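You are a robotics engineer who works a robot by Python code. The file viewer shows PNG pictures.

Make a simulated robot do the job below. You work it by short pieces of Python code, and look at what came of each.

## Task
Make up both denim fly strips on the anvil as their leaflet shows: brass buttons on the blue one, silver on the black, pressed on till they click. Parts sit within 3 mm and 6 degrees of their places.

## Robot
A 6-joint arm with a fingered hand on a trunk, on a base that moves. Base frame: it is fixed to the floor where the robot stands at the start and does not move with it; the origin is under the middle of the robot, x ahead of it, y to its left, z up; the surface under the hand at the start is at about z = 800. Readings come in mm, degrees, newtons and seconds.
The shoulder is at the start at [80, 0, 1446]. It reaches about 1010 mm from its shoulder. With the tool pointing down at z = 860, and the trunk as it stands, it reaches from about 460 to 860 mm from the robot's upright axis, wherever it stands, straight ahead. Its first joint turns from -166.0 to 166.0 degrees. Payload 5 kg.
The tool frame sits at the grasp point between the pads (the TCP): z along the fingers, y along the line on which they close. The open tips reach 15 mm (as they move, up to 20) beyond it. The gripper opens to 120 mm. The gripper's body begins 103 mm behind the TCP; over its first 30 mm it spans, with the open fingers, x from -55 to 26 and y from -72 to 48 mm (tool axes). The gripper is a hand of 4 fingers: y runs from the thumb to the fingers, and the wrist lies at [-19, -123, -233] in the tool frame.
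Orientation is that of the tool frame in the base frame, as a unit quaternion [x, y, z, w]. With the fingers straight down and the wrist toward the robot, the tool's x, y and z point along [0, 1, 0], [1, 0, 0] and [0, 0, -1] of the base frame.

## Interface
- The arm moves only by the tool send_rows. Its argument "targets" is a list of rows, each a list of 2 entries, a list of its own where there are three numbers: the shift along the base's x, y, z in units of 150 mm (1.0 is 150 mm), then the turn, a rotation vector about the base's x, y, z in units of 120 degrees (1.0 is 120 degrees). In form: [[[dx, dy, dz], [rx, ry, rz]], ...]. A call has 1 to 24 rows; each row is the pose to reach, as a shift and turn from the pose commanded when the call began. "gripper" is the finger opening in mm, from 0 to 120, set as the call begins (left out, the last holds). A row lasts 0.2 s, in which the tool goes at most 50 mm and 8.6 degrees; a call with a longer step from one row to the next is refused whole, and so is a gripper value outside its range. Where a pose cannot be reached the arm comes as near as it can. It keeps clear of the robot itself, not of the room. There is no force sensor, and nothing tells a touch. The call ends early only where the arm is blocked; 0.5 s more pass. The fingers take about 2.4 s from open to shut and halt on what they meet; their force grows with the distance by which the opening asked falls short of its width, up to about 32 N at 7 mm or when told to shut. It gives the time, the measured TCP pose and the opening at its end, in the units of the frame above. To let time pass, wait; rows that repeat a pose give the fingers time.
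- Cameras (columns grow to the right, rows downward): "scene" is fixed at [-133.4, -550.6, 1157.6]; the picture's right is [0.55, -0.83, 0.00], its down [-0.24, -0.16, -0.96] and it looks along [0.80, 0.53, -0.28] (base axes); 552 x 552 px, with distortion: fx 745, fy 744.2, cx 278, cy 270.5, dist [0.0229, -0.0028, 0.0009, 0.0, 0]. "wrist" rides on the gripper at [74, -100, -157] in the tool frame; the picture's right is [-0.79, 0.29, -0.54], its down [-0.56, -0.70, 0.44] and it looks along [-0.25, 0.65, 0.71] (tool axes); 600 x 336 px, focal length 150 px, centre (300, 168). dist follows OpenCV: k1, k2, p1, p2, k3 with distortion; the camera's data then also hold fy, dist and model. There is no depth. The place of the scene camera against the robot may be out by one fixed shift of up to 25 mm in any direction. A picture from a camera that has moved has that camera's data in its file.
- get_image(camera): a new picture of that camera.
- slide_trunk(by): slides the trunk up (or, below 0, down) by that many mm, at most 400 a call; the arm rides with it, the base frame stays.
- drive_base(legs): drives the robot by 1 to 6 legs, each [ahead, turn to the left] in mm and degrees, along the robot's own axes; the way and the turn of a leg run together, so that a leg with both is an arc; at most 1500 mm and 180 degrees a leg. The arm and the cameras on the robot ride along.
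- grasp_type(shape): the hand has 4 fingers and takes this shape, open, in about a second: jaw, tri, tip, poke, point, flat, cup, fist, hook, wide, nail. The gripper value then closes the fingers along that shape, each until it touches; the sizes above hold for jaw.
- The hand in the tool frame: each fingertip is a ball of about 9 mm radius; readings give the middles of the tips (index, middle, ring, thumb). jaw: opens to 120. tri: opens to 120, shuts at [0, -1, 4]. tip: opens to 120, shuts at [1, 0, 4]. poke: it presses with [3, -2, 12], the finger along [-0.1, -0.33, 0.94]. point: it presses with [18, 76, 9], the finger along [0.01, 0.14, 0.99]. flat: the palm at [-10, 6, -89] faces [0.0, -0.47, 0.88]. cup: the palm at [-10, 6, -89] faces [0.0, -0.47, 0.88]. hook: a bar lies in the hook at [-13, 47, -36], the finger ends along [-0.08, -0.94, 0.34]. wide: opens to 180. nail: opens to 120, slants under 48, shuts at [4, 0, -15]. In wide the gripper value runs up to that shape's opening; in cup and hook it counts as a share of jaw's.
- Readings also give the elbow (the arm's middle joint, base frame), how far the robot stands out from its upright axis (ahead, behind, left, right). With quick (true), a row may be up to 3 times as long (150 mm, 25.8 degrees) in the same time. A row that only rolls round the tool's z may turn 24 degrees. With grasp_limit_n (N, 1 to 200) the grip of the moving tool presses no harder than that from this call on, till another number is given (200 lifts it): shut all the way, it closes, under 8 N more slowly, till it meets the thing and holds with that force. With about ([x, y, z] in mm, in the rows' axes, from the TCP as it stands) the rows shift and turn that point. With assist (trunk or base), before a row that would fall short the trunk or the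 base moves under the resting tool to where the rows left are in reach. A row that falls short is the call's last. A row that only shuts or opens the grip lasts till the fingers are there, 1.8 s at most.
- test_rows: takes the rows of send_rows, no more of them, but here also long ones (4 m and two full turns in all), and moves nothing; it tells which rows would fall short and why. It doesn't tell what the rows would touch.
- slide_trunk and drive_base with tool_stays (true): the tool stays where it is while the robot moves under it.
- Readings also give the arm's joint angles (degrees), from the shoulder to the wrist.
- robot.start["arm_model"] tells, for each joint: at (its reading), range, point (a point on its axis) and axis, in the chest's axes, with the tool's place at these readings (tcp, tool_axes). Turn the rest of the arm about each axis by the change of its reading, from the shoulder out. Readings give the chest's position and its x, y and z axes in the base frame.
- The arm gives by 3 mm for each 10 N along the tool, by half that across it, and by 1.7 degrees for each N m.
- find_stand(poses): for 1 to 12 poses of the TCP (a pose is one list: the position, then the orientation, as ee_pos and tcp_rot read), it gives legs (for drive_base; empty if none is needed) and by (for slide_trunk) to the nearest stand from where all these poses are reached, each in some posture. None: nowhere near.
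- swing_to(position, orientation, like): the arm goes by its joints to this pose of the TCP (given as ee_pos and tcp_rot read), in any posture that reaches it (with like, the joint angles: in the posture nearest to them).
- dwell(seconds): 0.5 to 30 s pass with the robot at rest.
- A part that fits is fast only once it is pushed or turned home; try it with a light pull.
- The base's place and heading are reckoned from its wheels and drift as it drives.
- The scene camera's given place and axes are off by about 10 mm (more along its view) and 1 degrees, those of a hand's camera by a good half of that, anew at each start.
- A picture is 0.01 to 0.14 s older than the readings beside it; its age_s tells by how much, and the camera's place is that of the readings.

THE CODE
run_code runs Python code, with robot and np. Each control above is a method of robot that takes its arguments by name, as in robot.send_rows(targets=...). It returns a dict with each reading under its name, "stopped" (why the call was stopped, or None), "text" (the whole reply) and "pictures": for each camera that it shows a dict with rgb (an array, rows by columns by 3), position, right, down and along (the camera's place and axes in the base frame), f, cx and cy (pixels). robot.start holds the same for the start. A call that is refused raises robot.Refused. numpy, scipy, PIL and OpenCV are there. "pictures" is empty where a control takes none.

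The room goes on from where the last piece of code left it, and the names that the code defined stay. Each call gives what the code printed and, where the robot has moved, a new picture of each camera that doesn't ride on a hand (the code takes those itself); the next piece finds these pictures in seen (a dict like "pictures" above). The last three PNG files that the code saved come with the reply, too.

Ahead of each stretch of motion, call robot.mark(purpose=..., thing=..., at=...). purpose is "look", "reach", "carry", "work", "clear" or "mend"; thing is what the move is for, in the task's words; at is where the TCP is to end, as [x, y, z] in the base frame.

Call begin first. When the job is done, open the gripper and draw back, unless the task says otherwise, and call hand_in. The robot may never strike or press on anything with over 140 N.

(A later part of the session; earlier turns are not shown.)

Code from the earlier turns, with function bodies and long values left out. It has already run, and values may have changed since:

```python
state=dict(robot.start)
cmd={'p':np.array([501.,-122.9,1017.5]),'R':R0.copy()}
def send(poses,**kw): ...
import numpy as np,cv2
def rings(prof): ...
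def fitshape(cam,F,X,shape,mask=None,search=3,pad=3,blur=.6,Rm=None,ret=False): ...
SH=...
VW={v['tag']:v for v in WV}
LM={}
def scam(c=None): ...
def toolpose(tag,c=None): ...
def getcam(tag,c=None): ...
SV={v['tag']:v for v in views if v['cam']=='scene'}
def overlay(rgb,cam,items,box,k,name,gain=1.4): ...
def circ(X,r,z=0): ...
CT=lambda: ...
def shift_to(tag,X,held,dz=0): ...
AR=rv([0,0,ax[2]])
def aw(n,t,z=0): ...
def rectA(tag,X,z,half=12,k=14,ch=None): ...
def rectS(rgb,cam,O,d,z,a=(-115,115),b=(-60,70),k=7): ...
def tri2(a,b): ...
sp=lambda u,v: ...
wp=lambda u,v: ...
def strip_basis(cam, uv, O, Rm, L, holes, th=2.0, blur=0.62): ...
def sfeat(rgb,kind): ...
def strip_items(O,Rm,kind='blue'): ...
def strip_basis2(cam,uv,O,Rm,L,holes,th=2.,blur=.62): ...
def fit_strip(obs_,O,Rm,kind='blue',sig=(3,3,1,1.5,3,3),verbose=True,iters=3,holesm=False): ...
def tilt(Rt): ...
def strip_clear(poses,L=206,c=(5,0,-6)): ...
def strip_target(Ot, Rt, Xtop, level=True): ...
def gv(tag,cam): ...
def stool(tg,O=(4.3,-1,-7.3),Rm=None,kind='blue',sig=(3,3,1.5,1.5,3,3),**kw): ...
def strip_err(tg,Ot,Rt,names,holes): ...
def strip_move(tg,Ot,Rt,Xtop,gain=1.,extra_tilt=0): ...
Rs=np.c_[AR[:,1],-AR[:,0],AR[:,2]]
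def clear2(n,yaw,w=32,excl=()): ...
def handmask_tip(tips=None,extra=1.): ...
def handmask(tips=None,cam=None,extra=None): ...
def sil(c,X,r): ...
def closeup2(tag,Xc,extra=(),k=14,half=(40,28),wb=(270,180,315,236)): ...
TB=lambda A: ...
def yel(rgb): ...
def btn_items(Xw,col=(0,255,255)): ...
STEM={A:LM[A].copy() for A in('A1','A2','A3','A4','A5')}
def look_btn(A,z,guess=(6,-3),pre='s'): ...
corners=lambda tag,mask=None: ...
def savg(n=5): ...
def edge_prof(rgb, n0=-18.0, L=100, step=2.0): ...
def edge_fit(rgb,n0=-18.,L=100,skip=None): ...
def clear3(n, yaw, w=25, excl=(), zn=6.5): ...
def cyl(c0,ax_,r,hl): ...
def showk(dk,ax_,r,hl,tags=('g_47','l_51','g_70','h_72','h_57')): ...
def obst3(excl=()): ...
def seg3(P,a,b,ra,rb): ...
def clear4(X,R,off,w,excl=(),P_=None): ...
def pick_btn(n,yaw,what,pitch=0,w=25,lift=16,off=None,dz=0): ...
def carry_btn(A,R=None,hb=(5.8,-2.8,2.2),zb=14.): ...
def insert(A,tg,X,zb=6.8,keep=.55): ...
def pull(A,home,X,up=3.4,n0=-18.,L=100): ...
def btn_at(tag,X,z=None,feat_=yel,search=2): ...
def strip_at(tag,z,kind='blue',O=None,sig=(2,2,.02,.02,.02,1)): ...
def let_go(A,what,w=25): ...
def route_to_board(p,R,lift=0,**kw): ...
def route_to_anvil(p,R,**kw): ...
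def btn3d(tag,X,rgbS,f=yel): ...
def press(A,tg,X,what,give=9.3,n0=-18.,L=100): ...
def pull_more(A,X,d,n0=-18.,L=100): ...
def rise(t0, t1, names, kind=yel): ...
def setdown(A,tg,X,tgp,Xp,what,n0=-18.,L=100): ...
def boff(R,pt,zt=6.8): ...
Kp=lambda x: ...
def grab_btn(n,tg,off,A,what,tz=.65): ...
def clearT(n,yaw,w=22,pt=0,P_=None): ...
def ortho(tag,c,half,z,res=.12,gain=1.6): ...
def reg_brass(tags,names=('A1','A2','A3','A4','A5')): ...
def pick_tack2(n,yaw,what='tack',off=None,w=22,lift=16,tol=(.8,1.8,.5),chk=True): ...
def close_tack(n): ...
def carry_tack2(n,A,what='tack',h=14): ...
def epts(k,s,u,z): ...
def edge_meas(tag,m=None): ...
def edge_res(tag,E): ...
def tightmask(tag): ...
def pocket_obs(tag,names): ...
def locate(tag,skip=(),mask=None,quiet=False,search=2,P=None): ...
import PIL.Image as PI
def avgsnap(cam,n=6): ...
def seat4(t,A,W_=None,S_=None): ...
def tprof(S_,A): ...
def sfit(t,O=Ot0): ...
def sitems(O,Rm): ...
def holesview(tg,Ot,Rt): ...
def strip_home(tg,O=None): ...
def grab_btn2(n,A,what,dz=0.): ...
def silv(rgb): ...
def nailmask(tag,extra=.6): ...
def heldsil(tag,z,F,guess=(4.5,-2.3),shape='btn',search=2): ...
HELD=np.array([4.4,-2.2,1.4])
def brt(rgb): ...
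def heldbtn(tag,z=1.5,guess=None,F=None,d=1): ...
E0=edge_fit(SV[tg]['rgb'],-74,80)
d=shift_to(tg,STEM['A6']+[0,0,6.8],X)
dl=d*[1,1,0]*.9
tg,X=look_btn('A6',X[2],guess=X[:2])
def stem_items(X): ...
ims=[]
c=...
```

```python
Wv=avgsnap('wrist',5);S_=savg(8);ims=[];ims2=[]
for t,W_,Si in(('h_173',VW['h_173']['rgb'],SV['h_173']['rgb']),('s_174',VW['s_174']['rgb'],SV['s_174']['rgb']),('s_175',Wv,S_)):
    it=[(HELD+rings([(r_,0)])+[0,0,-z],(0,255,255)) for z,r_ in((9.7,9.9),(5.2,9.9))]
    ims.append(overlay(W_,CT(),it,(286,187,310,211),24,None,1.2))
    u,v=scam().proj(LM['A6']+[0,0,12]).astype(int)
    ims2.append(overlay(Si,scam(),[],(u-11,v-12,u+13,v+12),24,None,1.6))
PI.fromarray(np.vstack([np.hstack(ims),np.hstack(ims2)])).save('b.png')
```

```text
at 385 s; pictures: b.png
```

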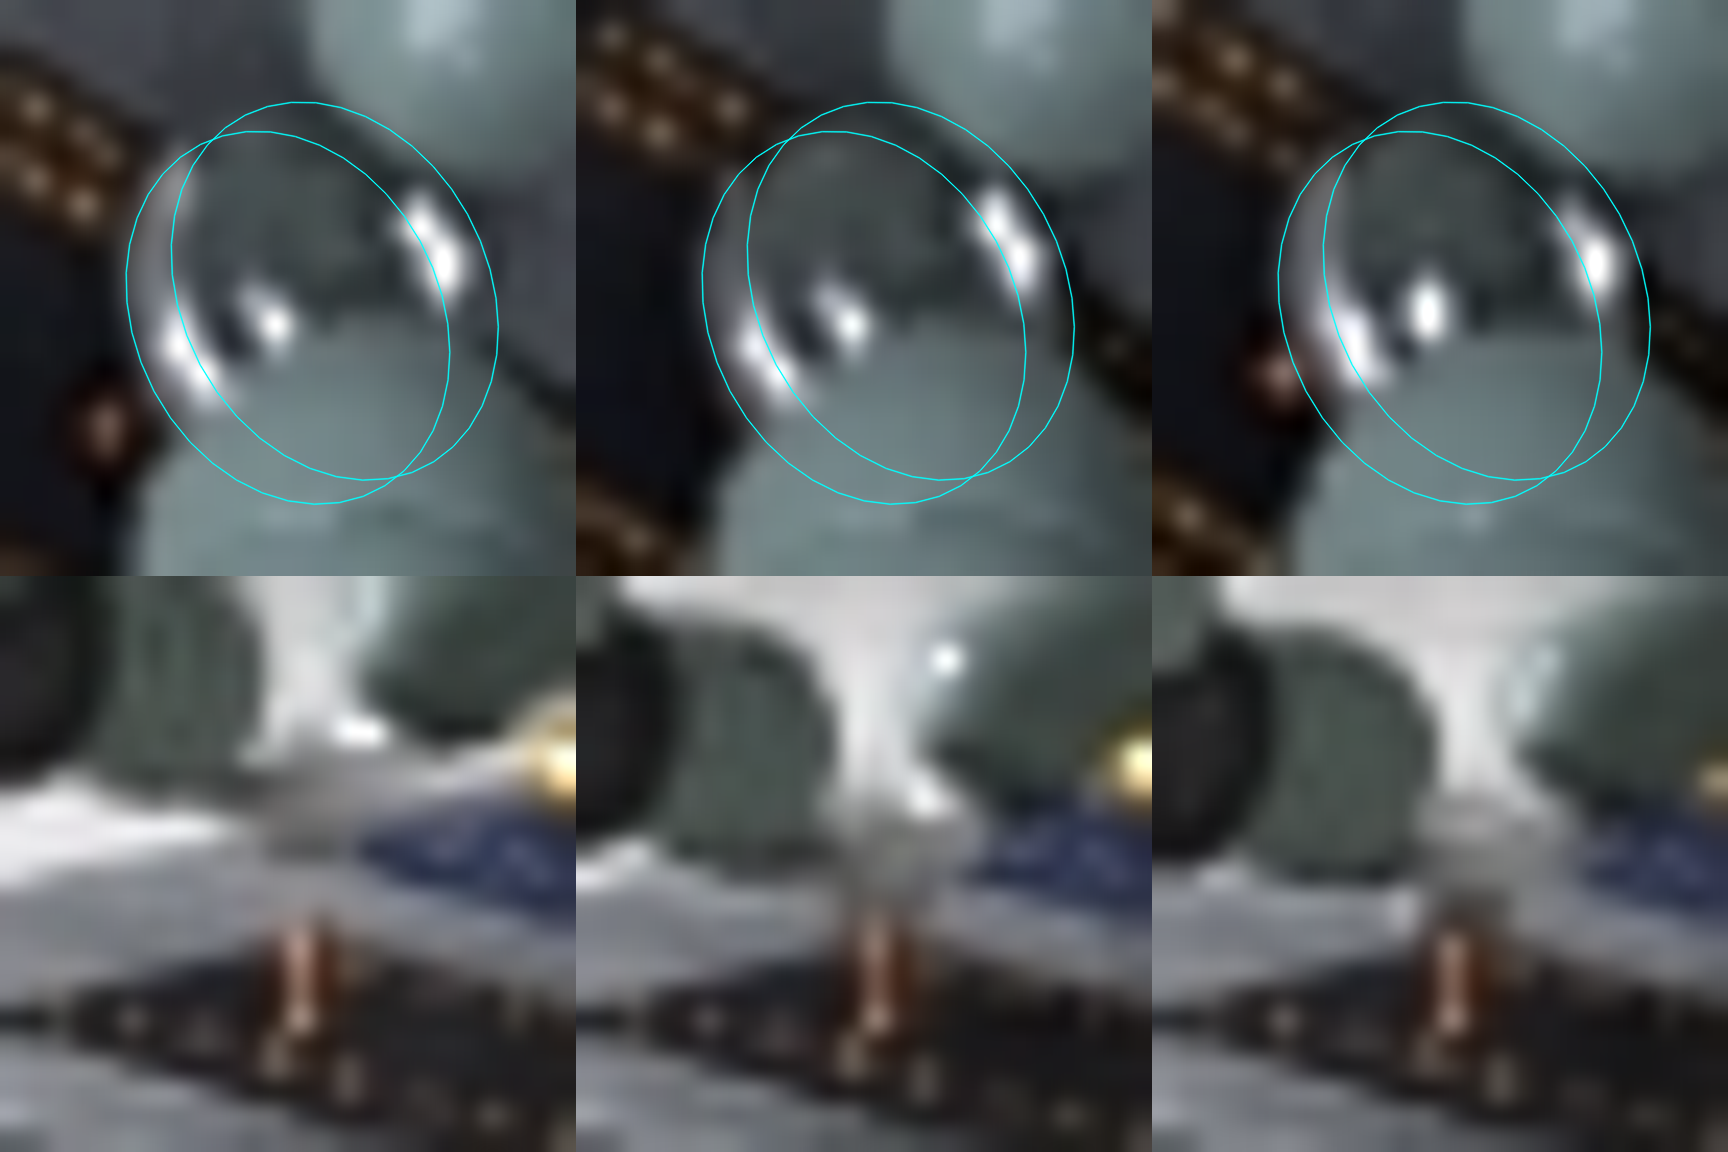

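```python
STEM['A6']=LM['A6']+AR@[.1,-.4,0]
c=cmd['p'].copy();dl=AR@[-.05,.3,0]
robot.mark(purpose='mend',thing='silver button',at=(c+dl).tolist())
send([(c+dl*.5+[0,0,3.2],cmd['R']),(c+dl+[0,0,3.2],cmd['R']),(c+dl+[0,0,1.5],cmd['R']),(c+dl+[0,0,-.1],cmd['R'])])
tg,X=look_btn('A6',X[2],guess=X[:2]);print(state['ee_pos'])
```

```text
s_176 n 1 rms 0.07 p [914.21 409.77 821.98] err [0.2  0.02 0.5 ] w 10.8 tips [5.1, 13.3, -14.4] [2.6, -18.3, -16.7]
  bright fit [5.09, -2.21, 1.4] 0.85 0.48
held [4.4, -2.2, 1.4] 0.85 0.48 vs stem [0.19, -0.85, 5.79]
[913.5, 408.3, 821.7]
at 387 s; pictures: scene, c_s_176.png
```

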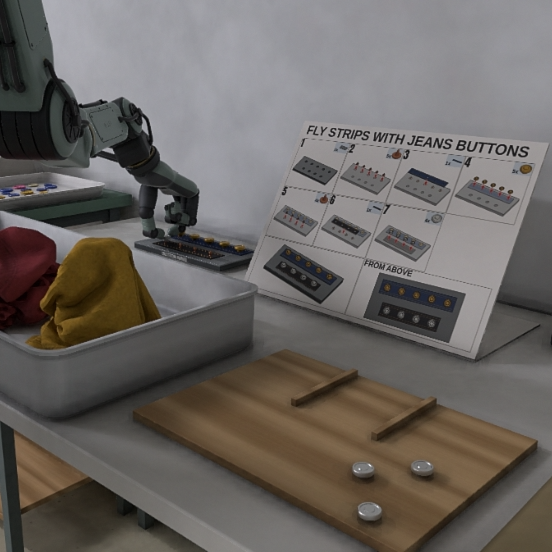

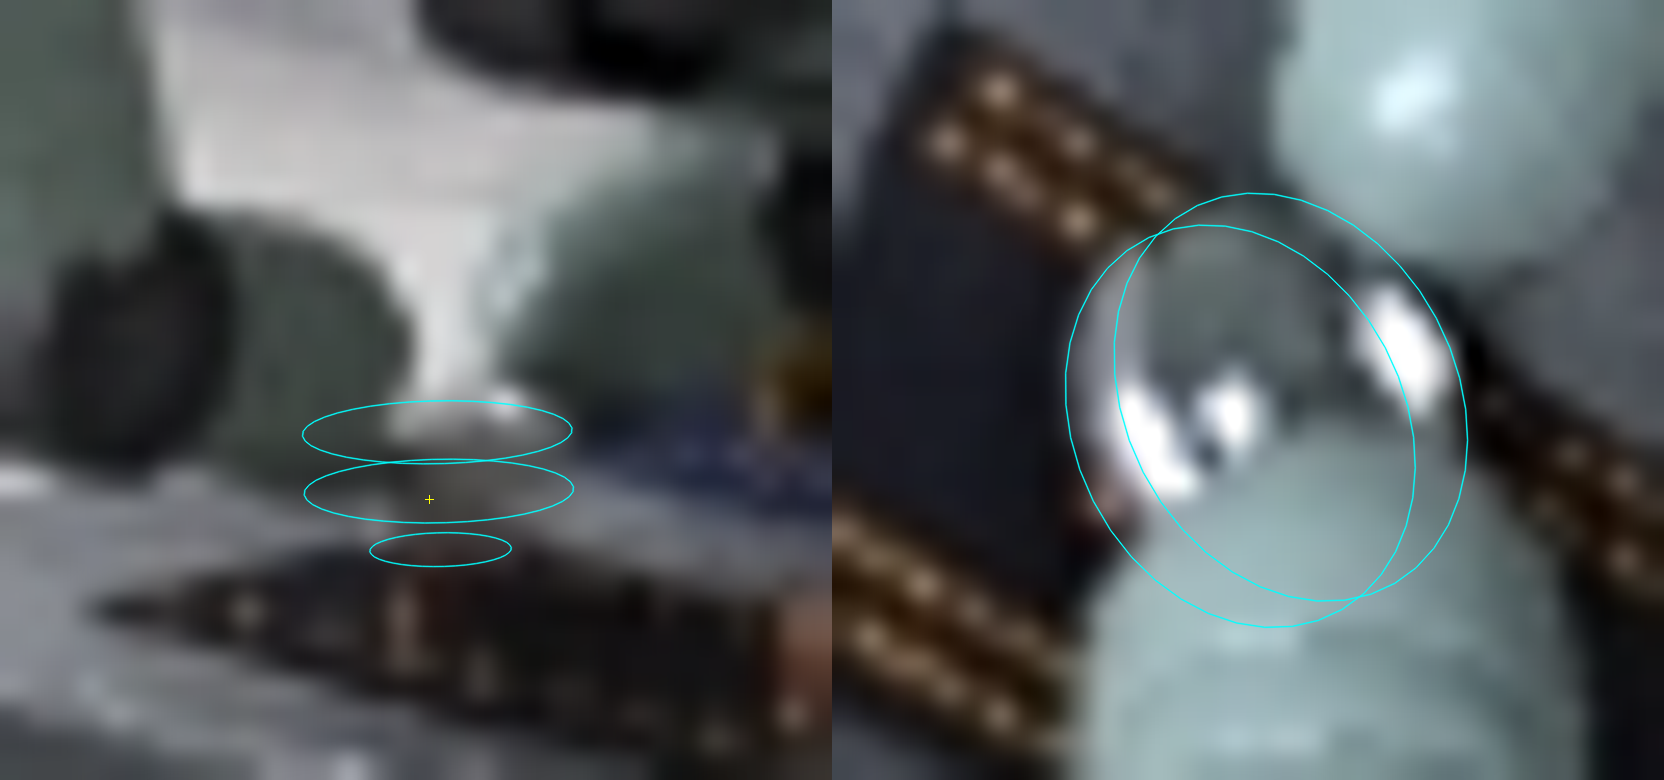

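```python
VW[tg]['err'][2]=max(VW[tg]['err'][2],.9)
home,tgp,Xp=press('A6',tg,X,'silver button',n0=-74,L=80)
print(state['ee_pos'])
```

```text
p_177 n 1 rms 0.07 p [914.51 411.76 817.18] err [1.65 0.61 9.7 ] w 11.3 tips [4.5, 12.6, -14.9] [1.9, -18.0, -16.8]
  bright fit [4.26, -2.77, 0.6] 0.86 0.47
held [4.4, -2.2, 0.6] 0.86 0.47 vs stem [0.22, 1.17, 1.81]
force about 29 N edge [ 0.2 -0.3 -0.9]
[914.8, 412.8, 817.3]
at 388 s; pictures: scene, c_p_177.png
```

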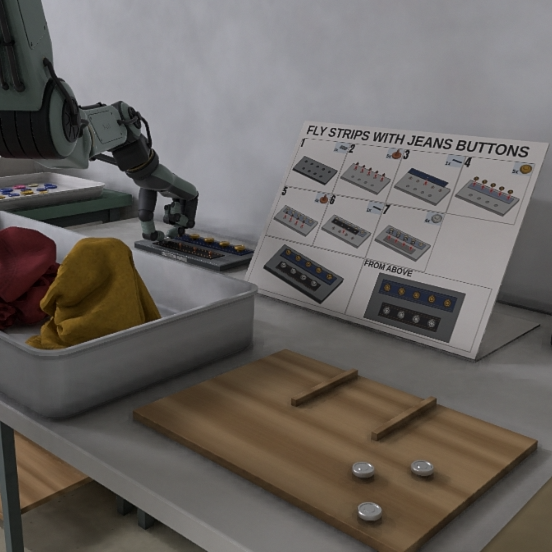

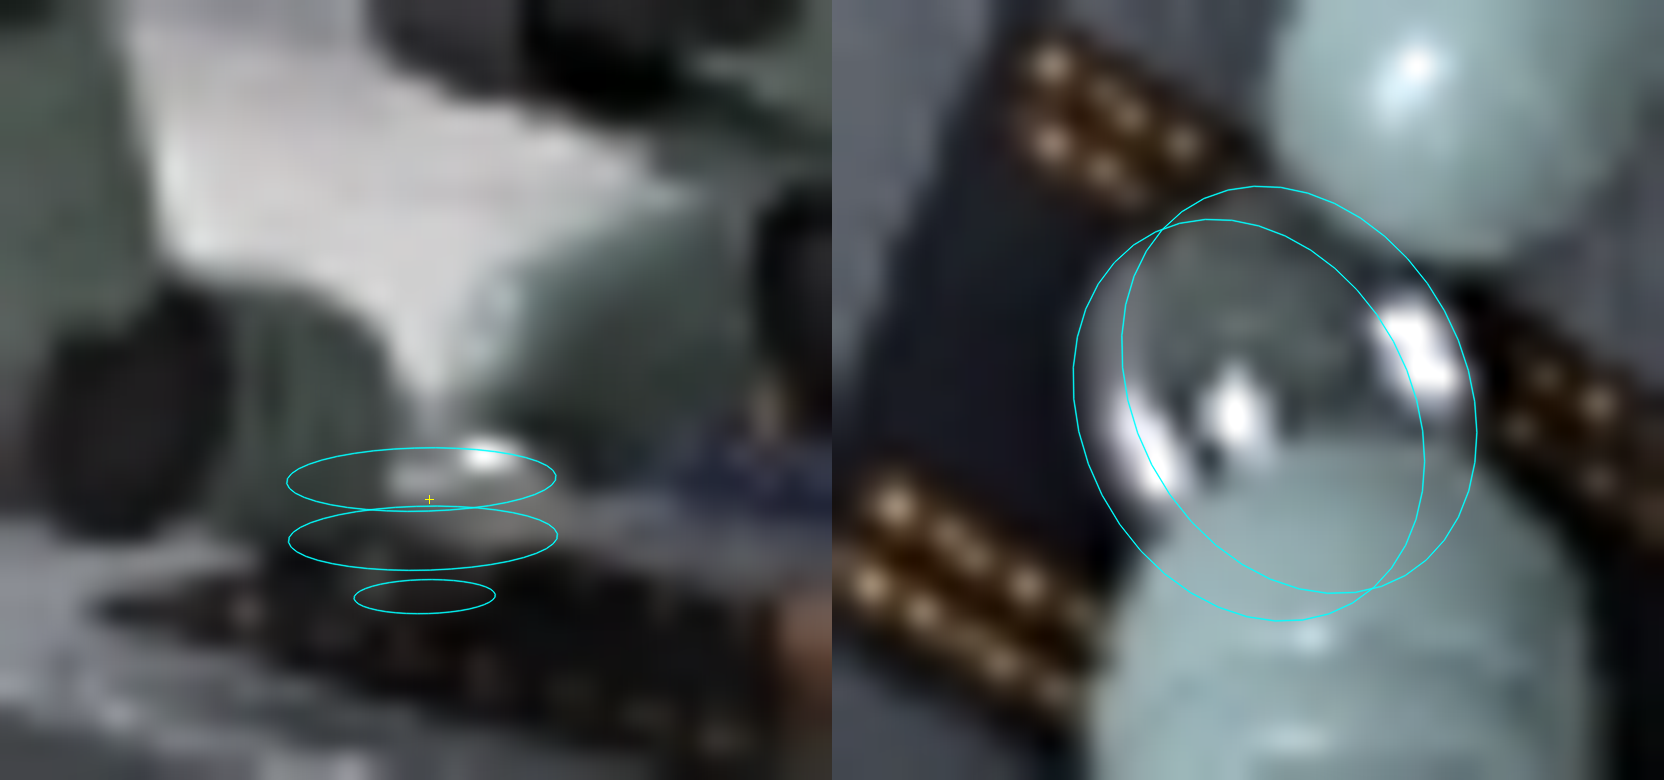

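```python
X=np.array([HELD[0],HELD[1],1.0])
tg,X=pull('A6',home+AR@[.5,0,0],X,up=1.6,n0=-74,L=80)
print(state['ee_pos'])
def rise_view(t0,t1,A):
    u,v=scam().proj(aw(-56,0,6)).astype(int)
    ims=[overlay(SV[t]['rgb'],scam(),sitems(aw(-56.3,-.3,2.2),Rs)[:1],(u-45,v-14,u+45,v+16),18,None,2.2) for t in(t0,t1)]
    PI.fromarray(np.vstack(ims)).save('o.png')
rise_view(tgp,tg,'A6')
```

```text
q_178 n 1 rms 0.07 p [914.05 411.29 818.06] err [-0.4   0.9  -1.33] w 10.0 tips [4.7, 13.9, -13.9] [3.5, -18.5, -15.8]
  bright fit [5.07, -2.25, 1.0] 0.85 0.46
held [4.4, -2.2, 1.0] 0.85 0.46 vs stem [-0.18, 0.63, 2.26]
edge [ 0.6 -0.2 -0.9]
[913.7, 410.3, 817.5]
at 389 s; pictures: scene, c_q_178.png, o.png
```

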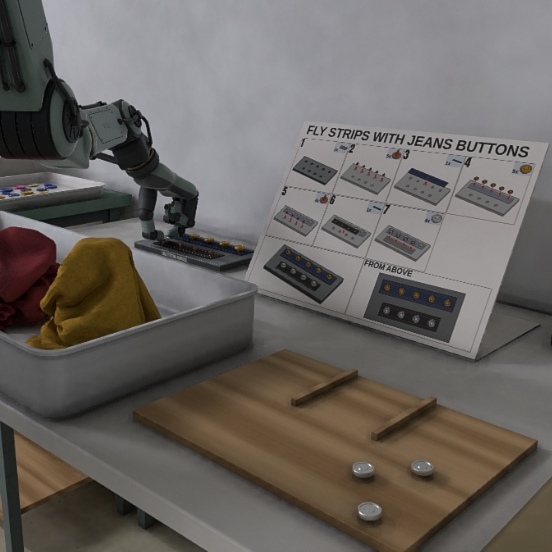

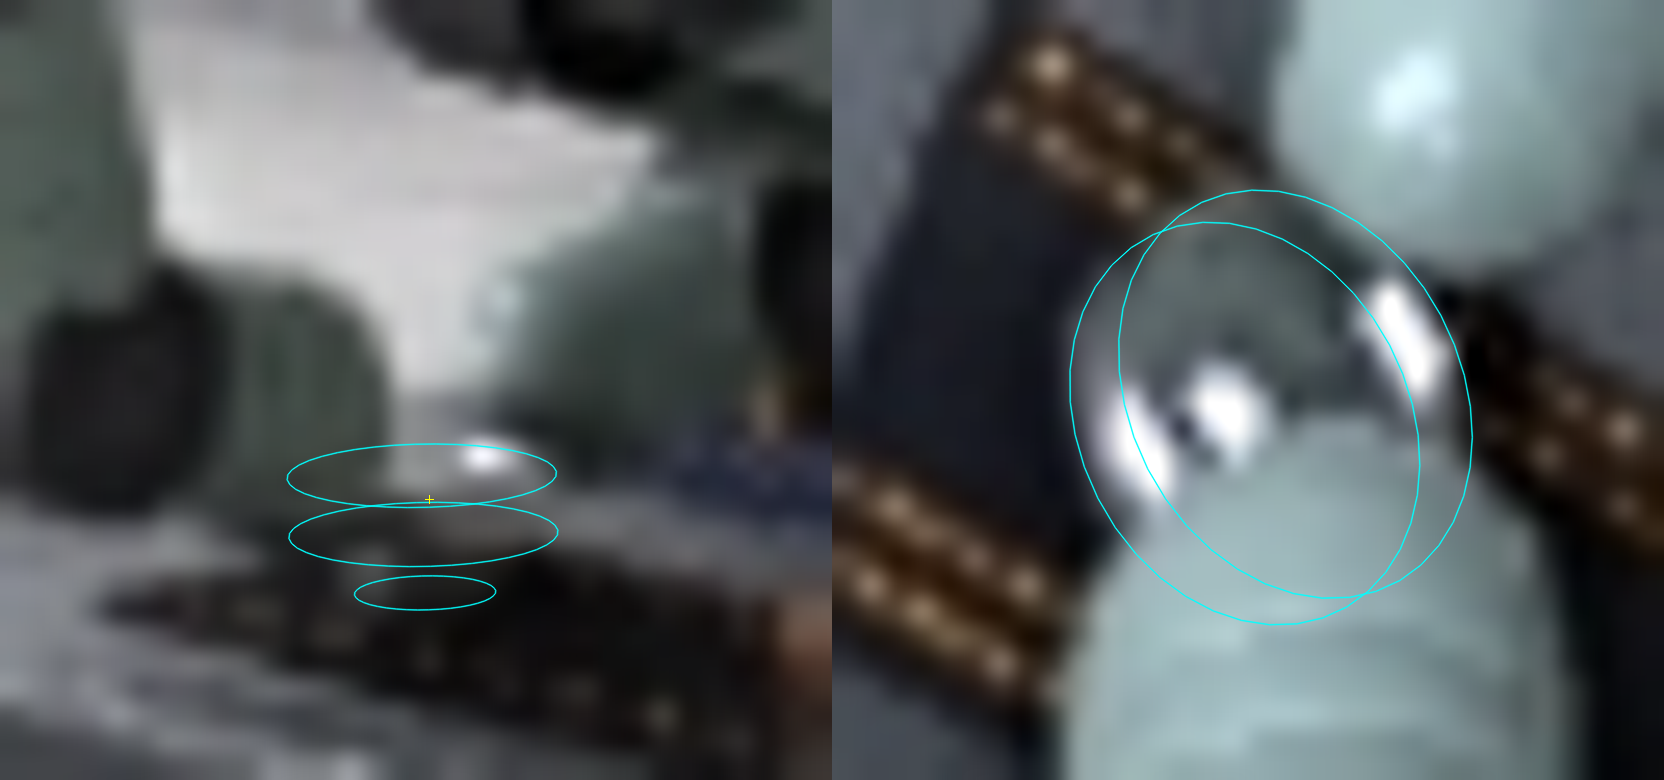

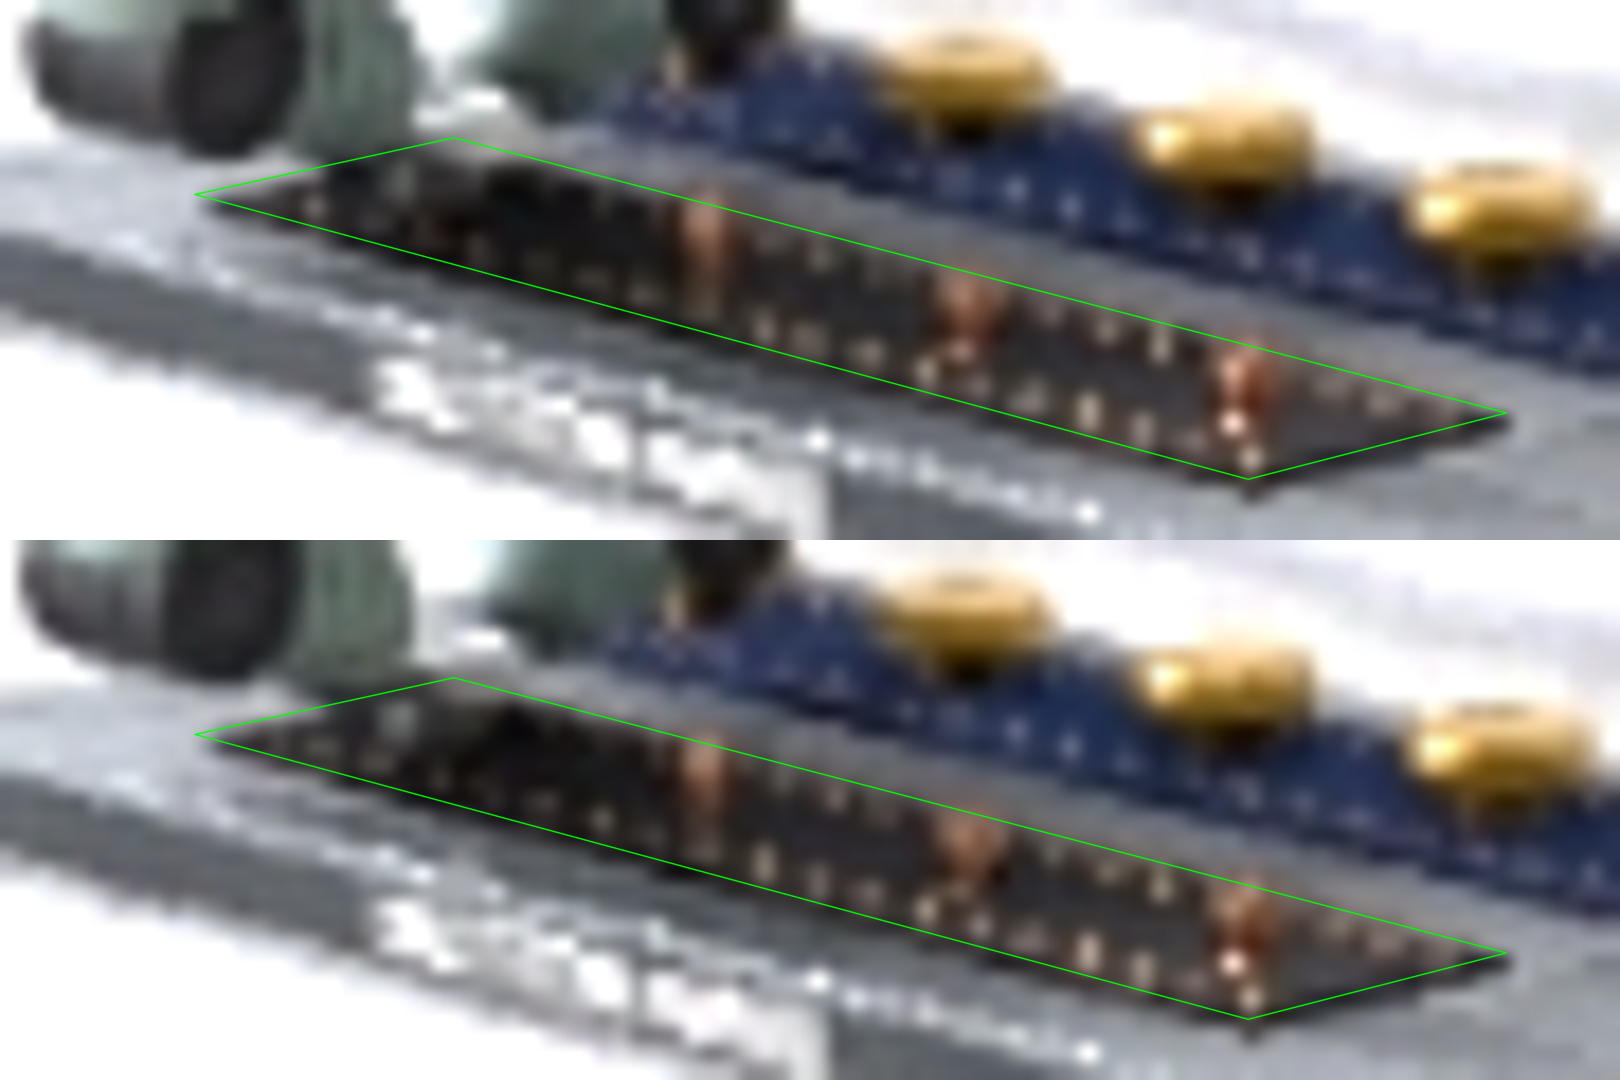

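```python
tg,X=pull_more('A6',X,np.array([0,0,1.5]),n0=-74,L=80);print(state['ee_pos'])
rise_view(tgp,tg,'A6')
```

```text
q_179 n 1 rms 0.08 p [912.8  410.63 820.38] err [-1.66  0.24 -0.51] w 10.1 tips [4.7, 13.9, -13.9] [3.0, -18.0, -15.6]
  bright fit [5.33, -1.97, 1.0] 0.87 0.47
held [4.4, -2.2, 1.0] 0.87 0.47 vs stem [-1.33, -0.2, 4.59]
edge [ 2.1  0.6 -0.9]
[913.2, 410.0, 820.6]
at 390 s; pictures: scene, c_q_179.png, o.png
```

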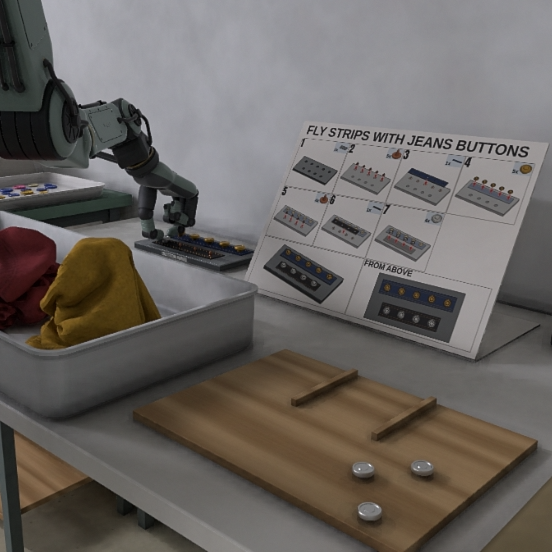

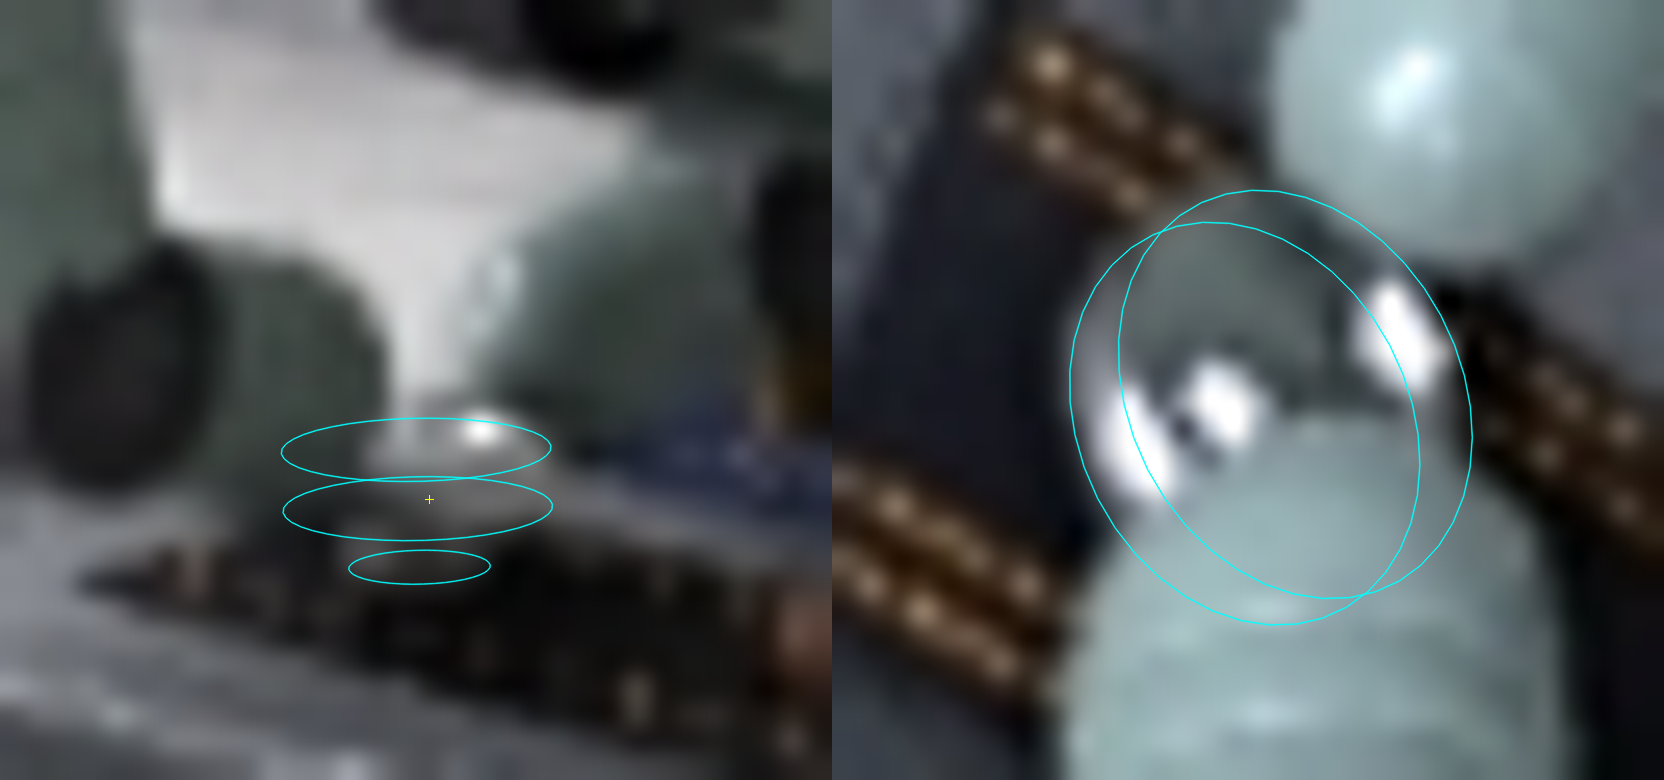

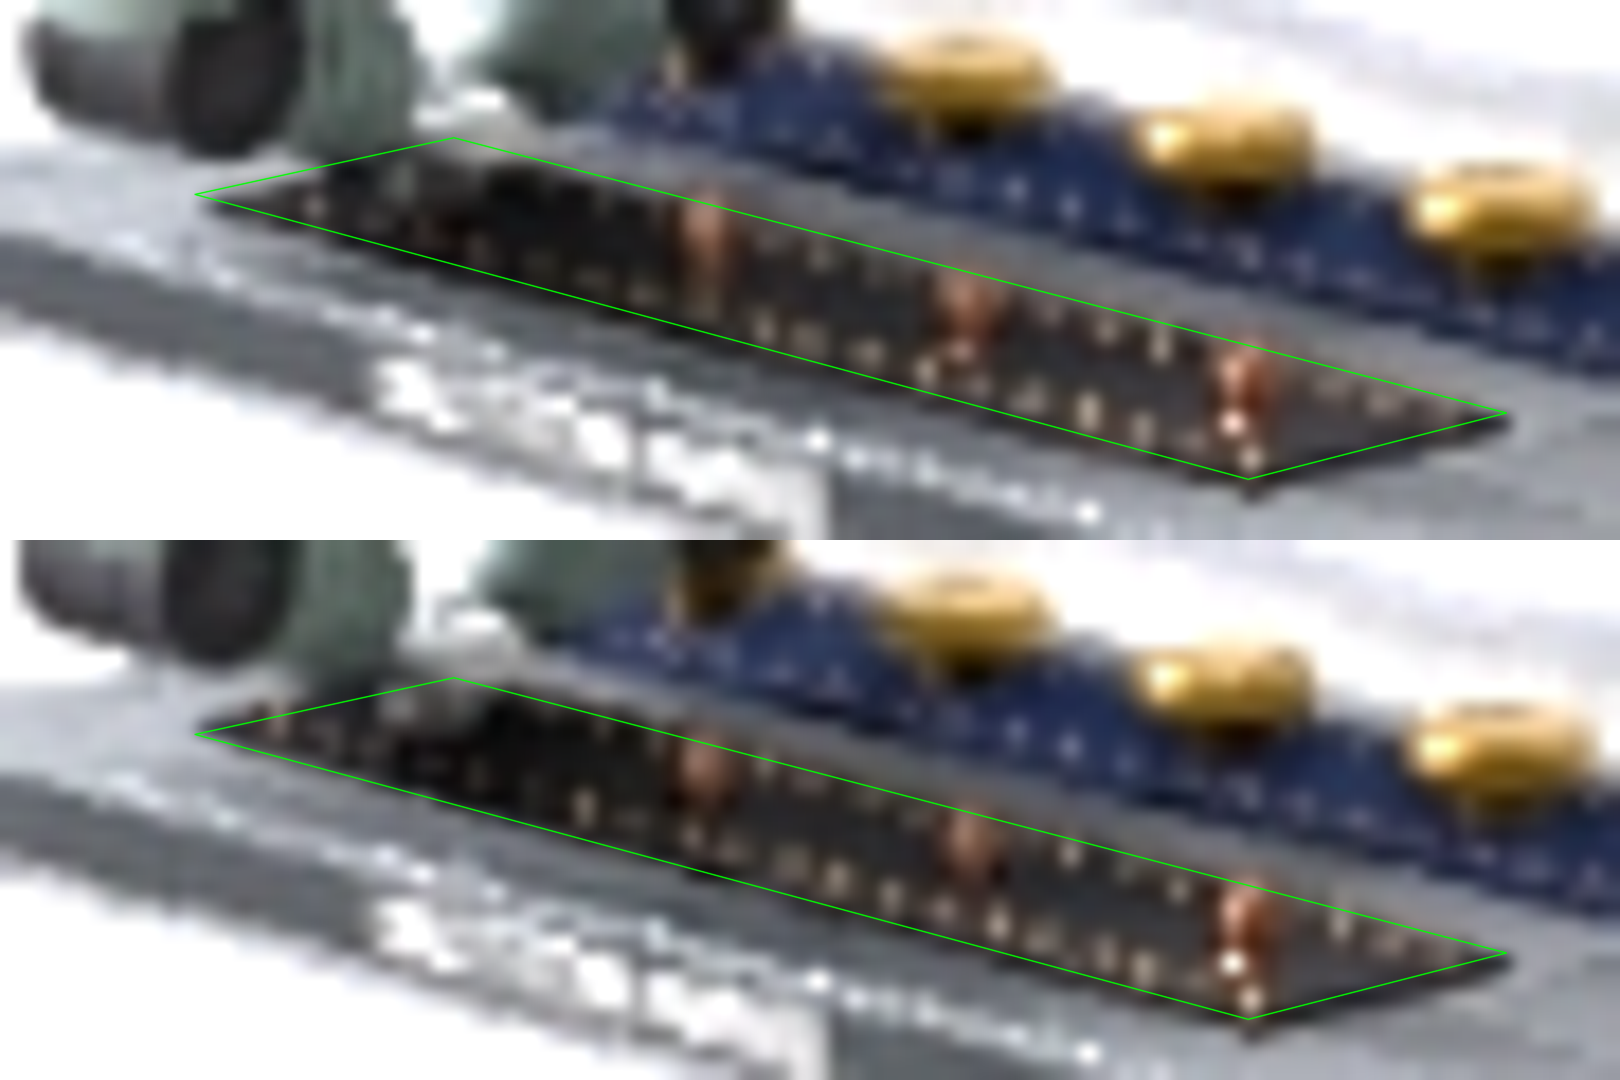

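```python
d=np.array([-.8,-.25,-3.5])
robot.mark(purpose='carry',thing='silver button',at=(cmd['p']+d).tolist())
send([(cmd['p']+d*[1,1,.4],cmd['R']),(cmd['p']+d,cmd['R'])]);tg,X=look_btn('A6',1.2,pre='d');print('edge',edge_fit(SV[tg]['rgb'],-74,80),state['ee_pos'])
rise_view(tgp,tg,'A6')
```

```text
d_180 n 1 rms 0.08 p [913.74 409.79 818.23] err [ 0.09 -0.34  0.84] w 10.2 tips [4.7, 13.9, -13.9] [3.0, -18.0, -15.6]
  bright fit [5.21, -1.87, 1.2] 0.89 0.46
held [4.4, -2.2, 1.2] 0.89 0.46 vs stem [-0.28, -0.89, 2.24]
edge [ 0.8 -0.1 -0.9] [914.2, 410.6, 817.3]
at 391 s; pictures: scene, c_d_180.png, o.png
```

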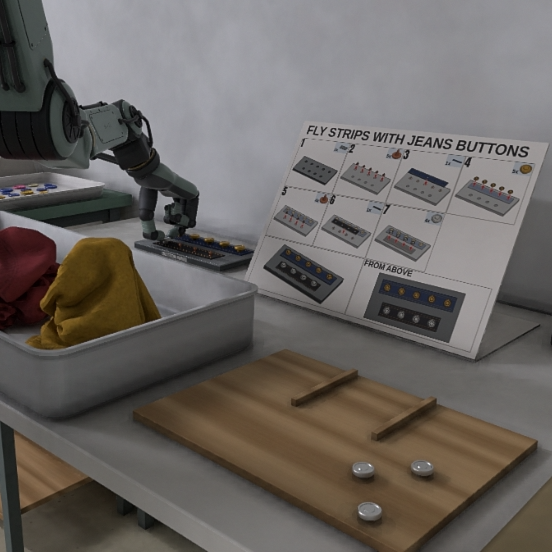

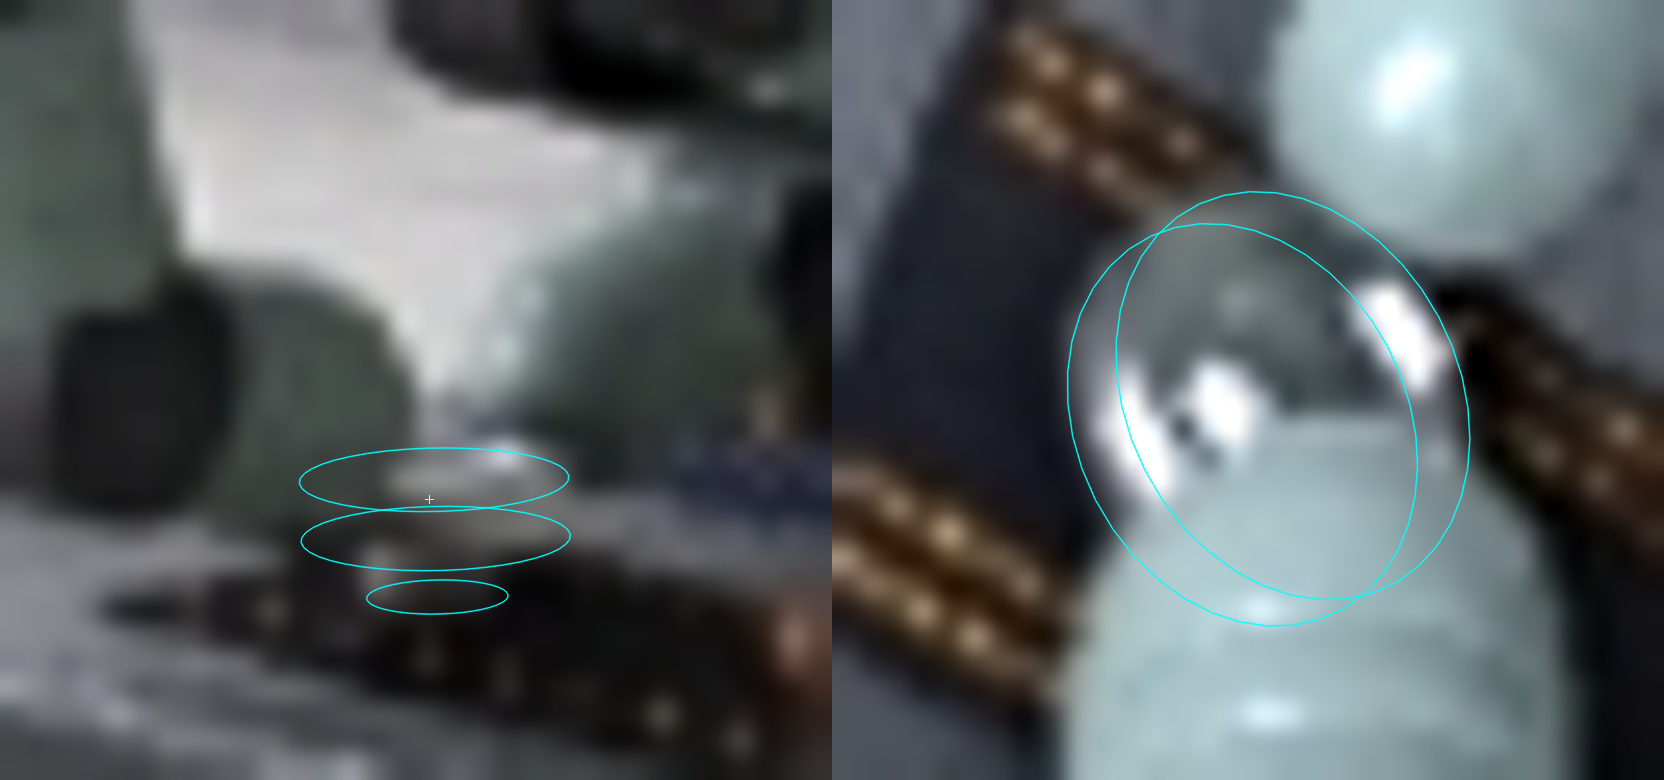

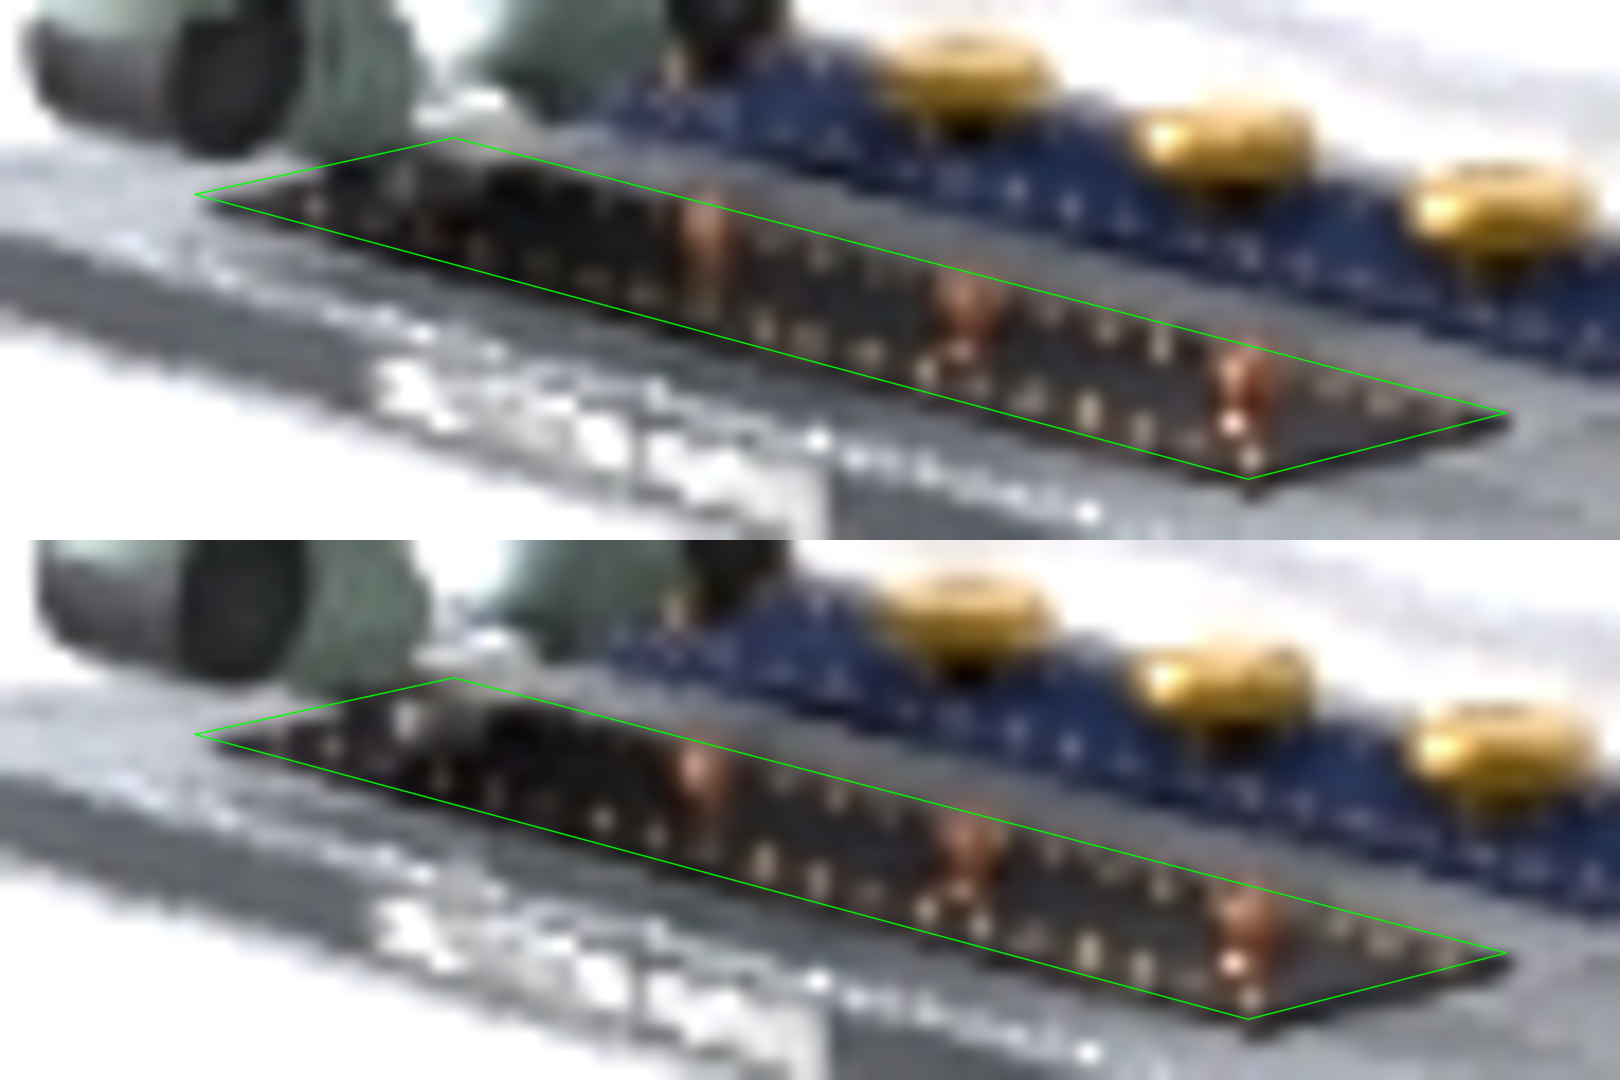

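```python
tg=let_go('A6','silver button',w=24)
S_=savg(6);print('edge',edge_fit(S_,-74,80),'before',E0)
O2,Rm2=strip_home(tg)
def sil_at(tag,A,z=2.3):
    c=getcam(tag);X=LM[A]+[0,0,z];r=fitshape(c,brt(VW[tag]['rgb']),X,SH['btn'],nailmask(tag,1.2)&handmask(VW[tag]['st']['fingertips'],extra=0),search=2,blur=.8)
    return ((c.onz(r[0],X[2])-LM[A])@AR).round(2),round(r[1],2),round(r[2],2)
print(sil_at(tg,'A6'))
overlay(VW[tg]['rgb'],getcam(tg),strip_items(O2,Rm2,'black')[:1]+btn_items(LM['A6']+[0,0,2.3])[:2],(260,165,335,235),14,'b.png',1.8)
rise_view('h_173',tg,'A6')
```

```text
edge [ 0.5 -0.2 -0.9] before [ 0.2 -0.3 -0.8]
strip [-56.2  -1.2   2.2] yaw 0.23
(array([-1.4, -0.4,  2.3]), np.float64(0.87), np.float64(0.72))
at 392 s; pictures: scene, b.png, o.png
```

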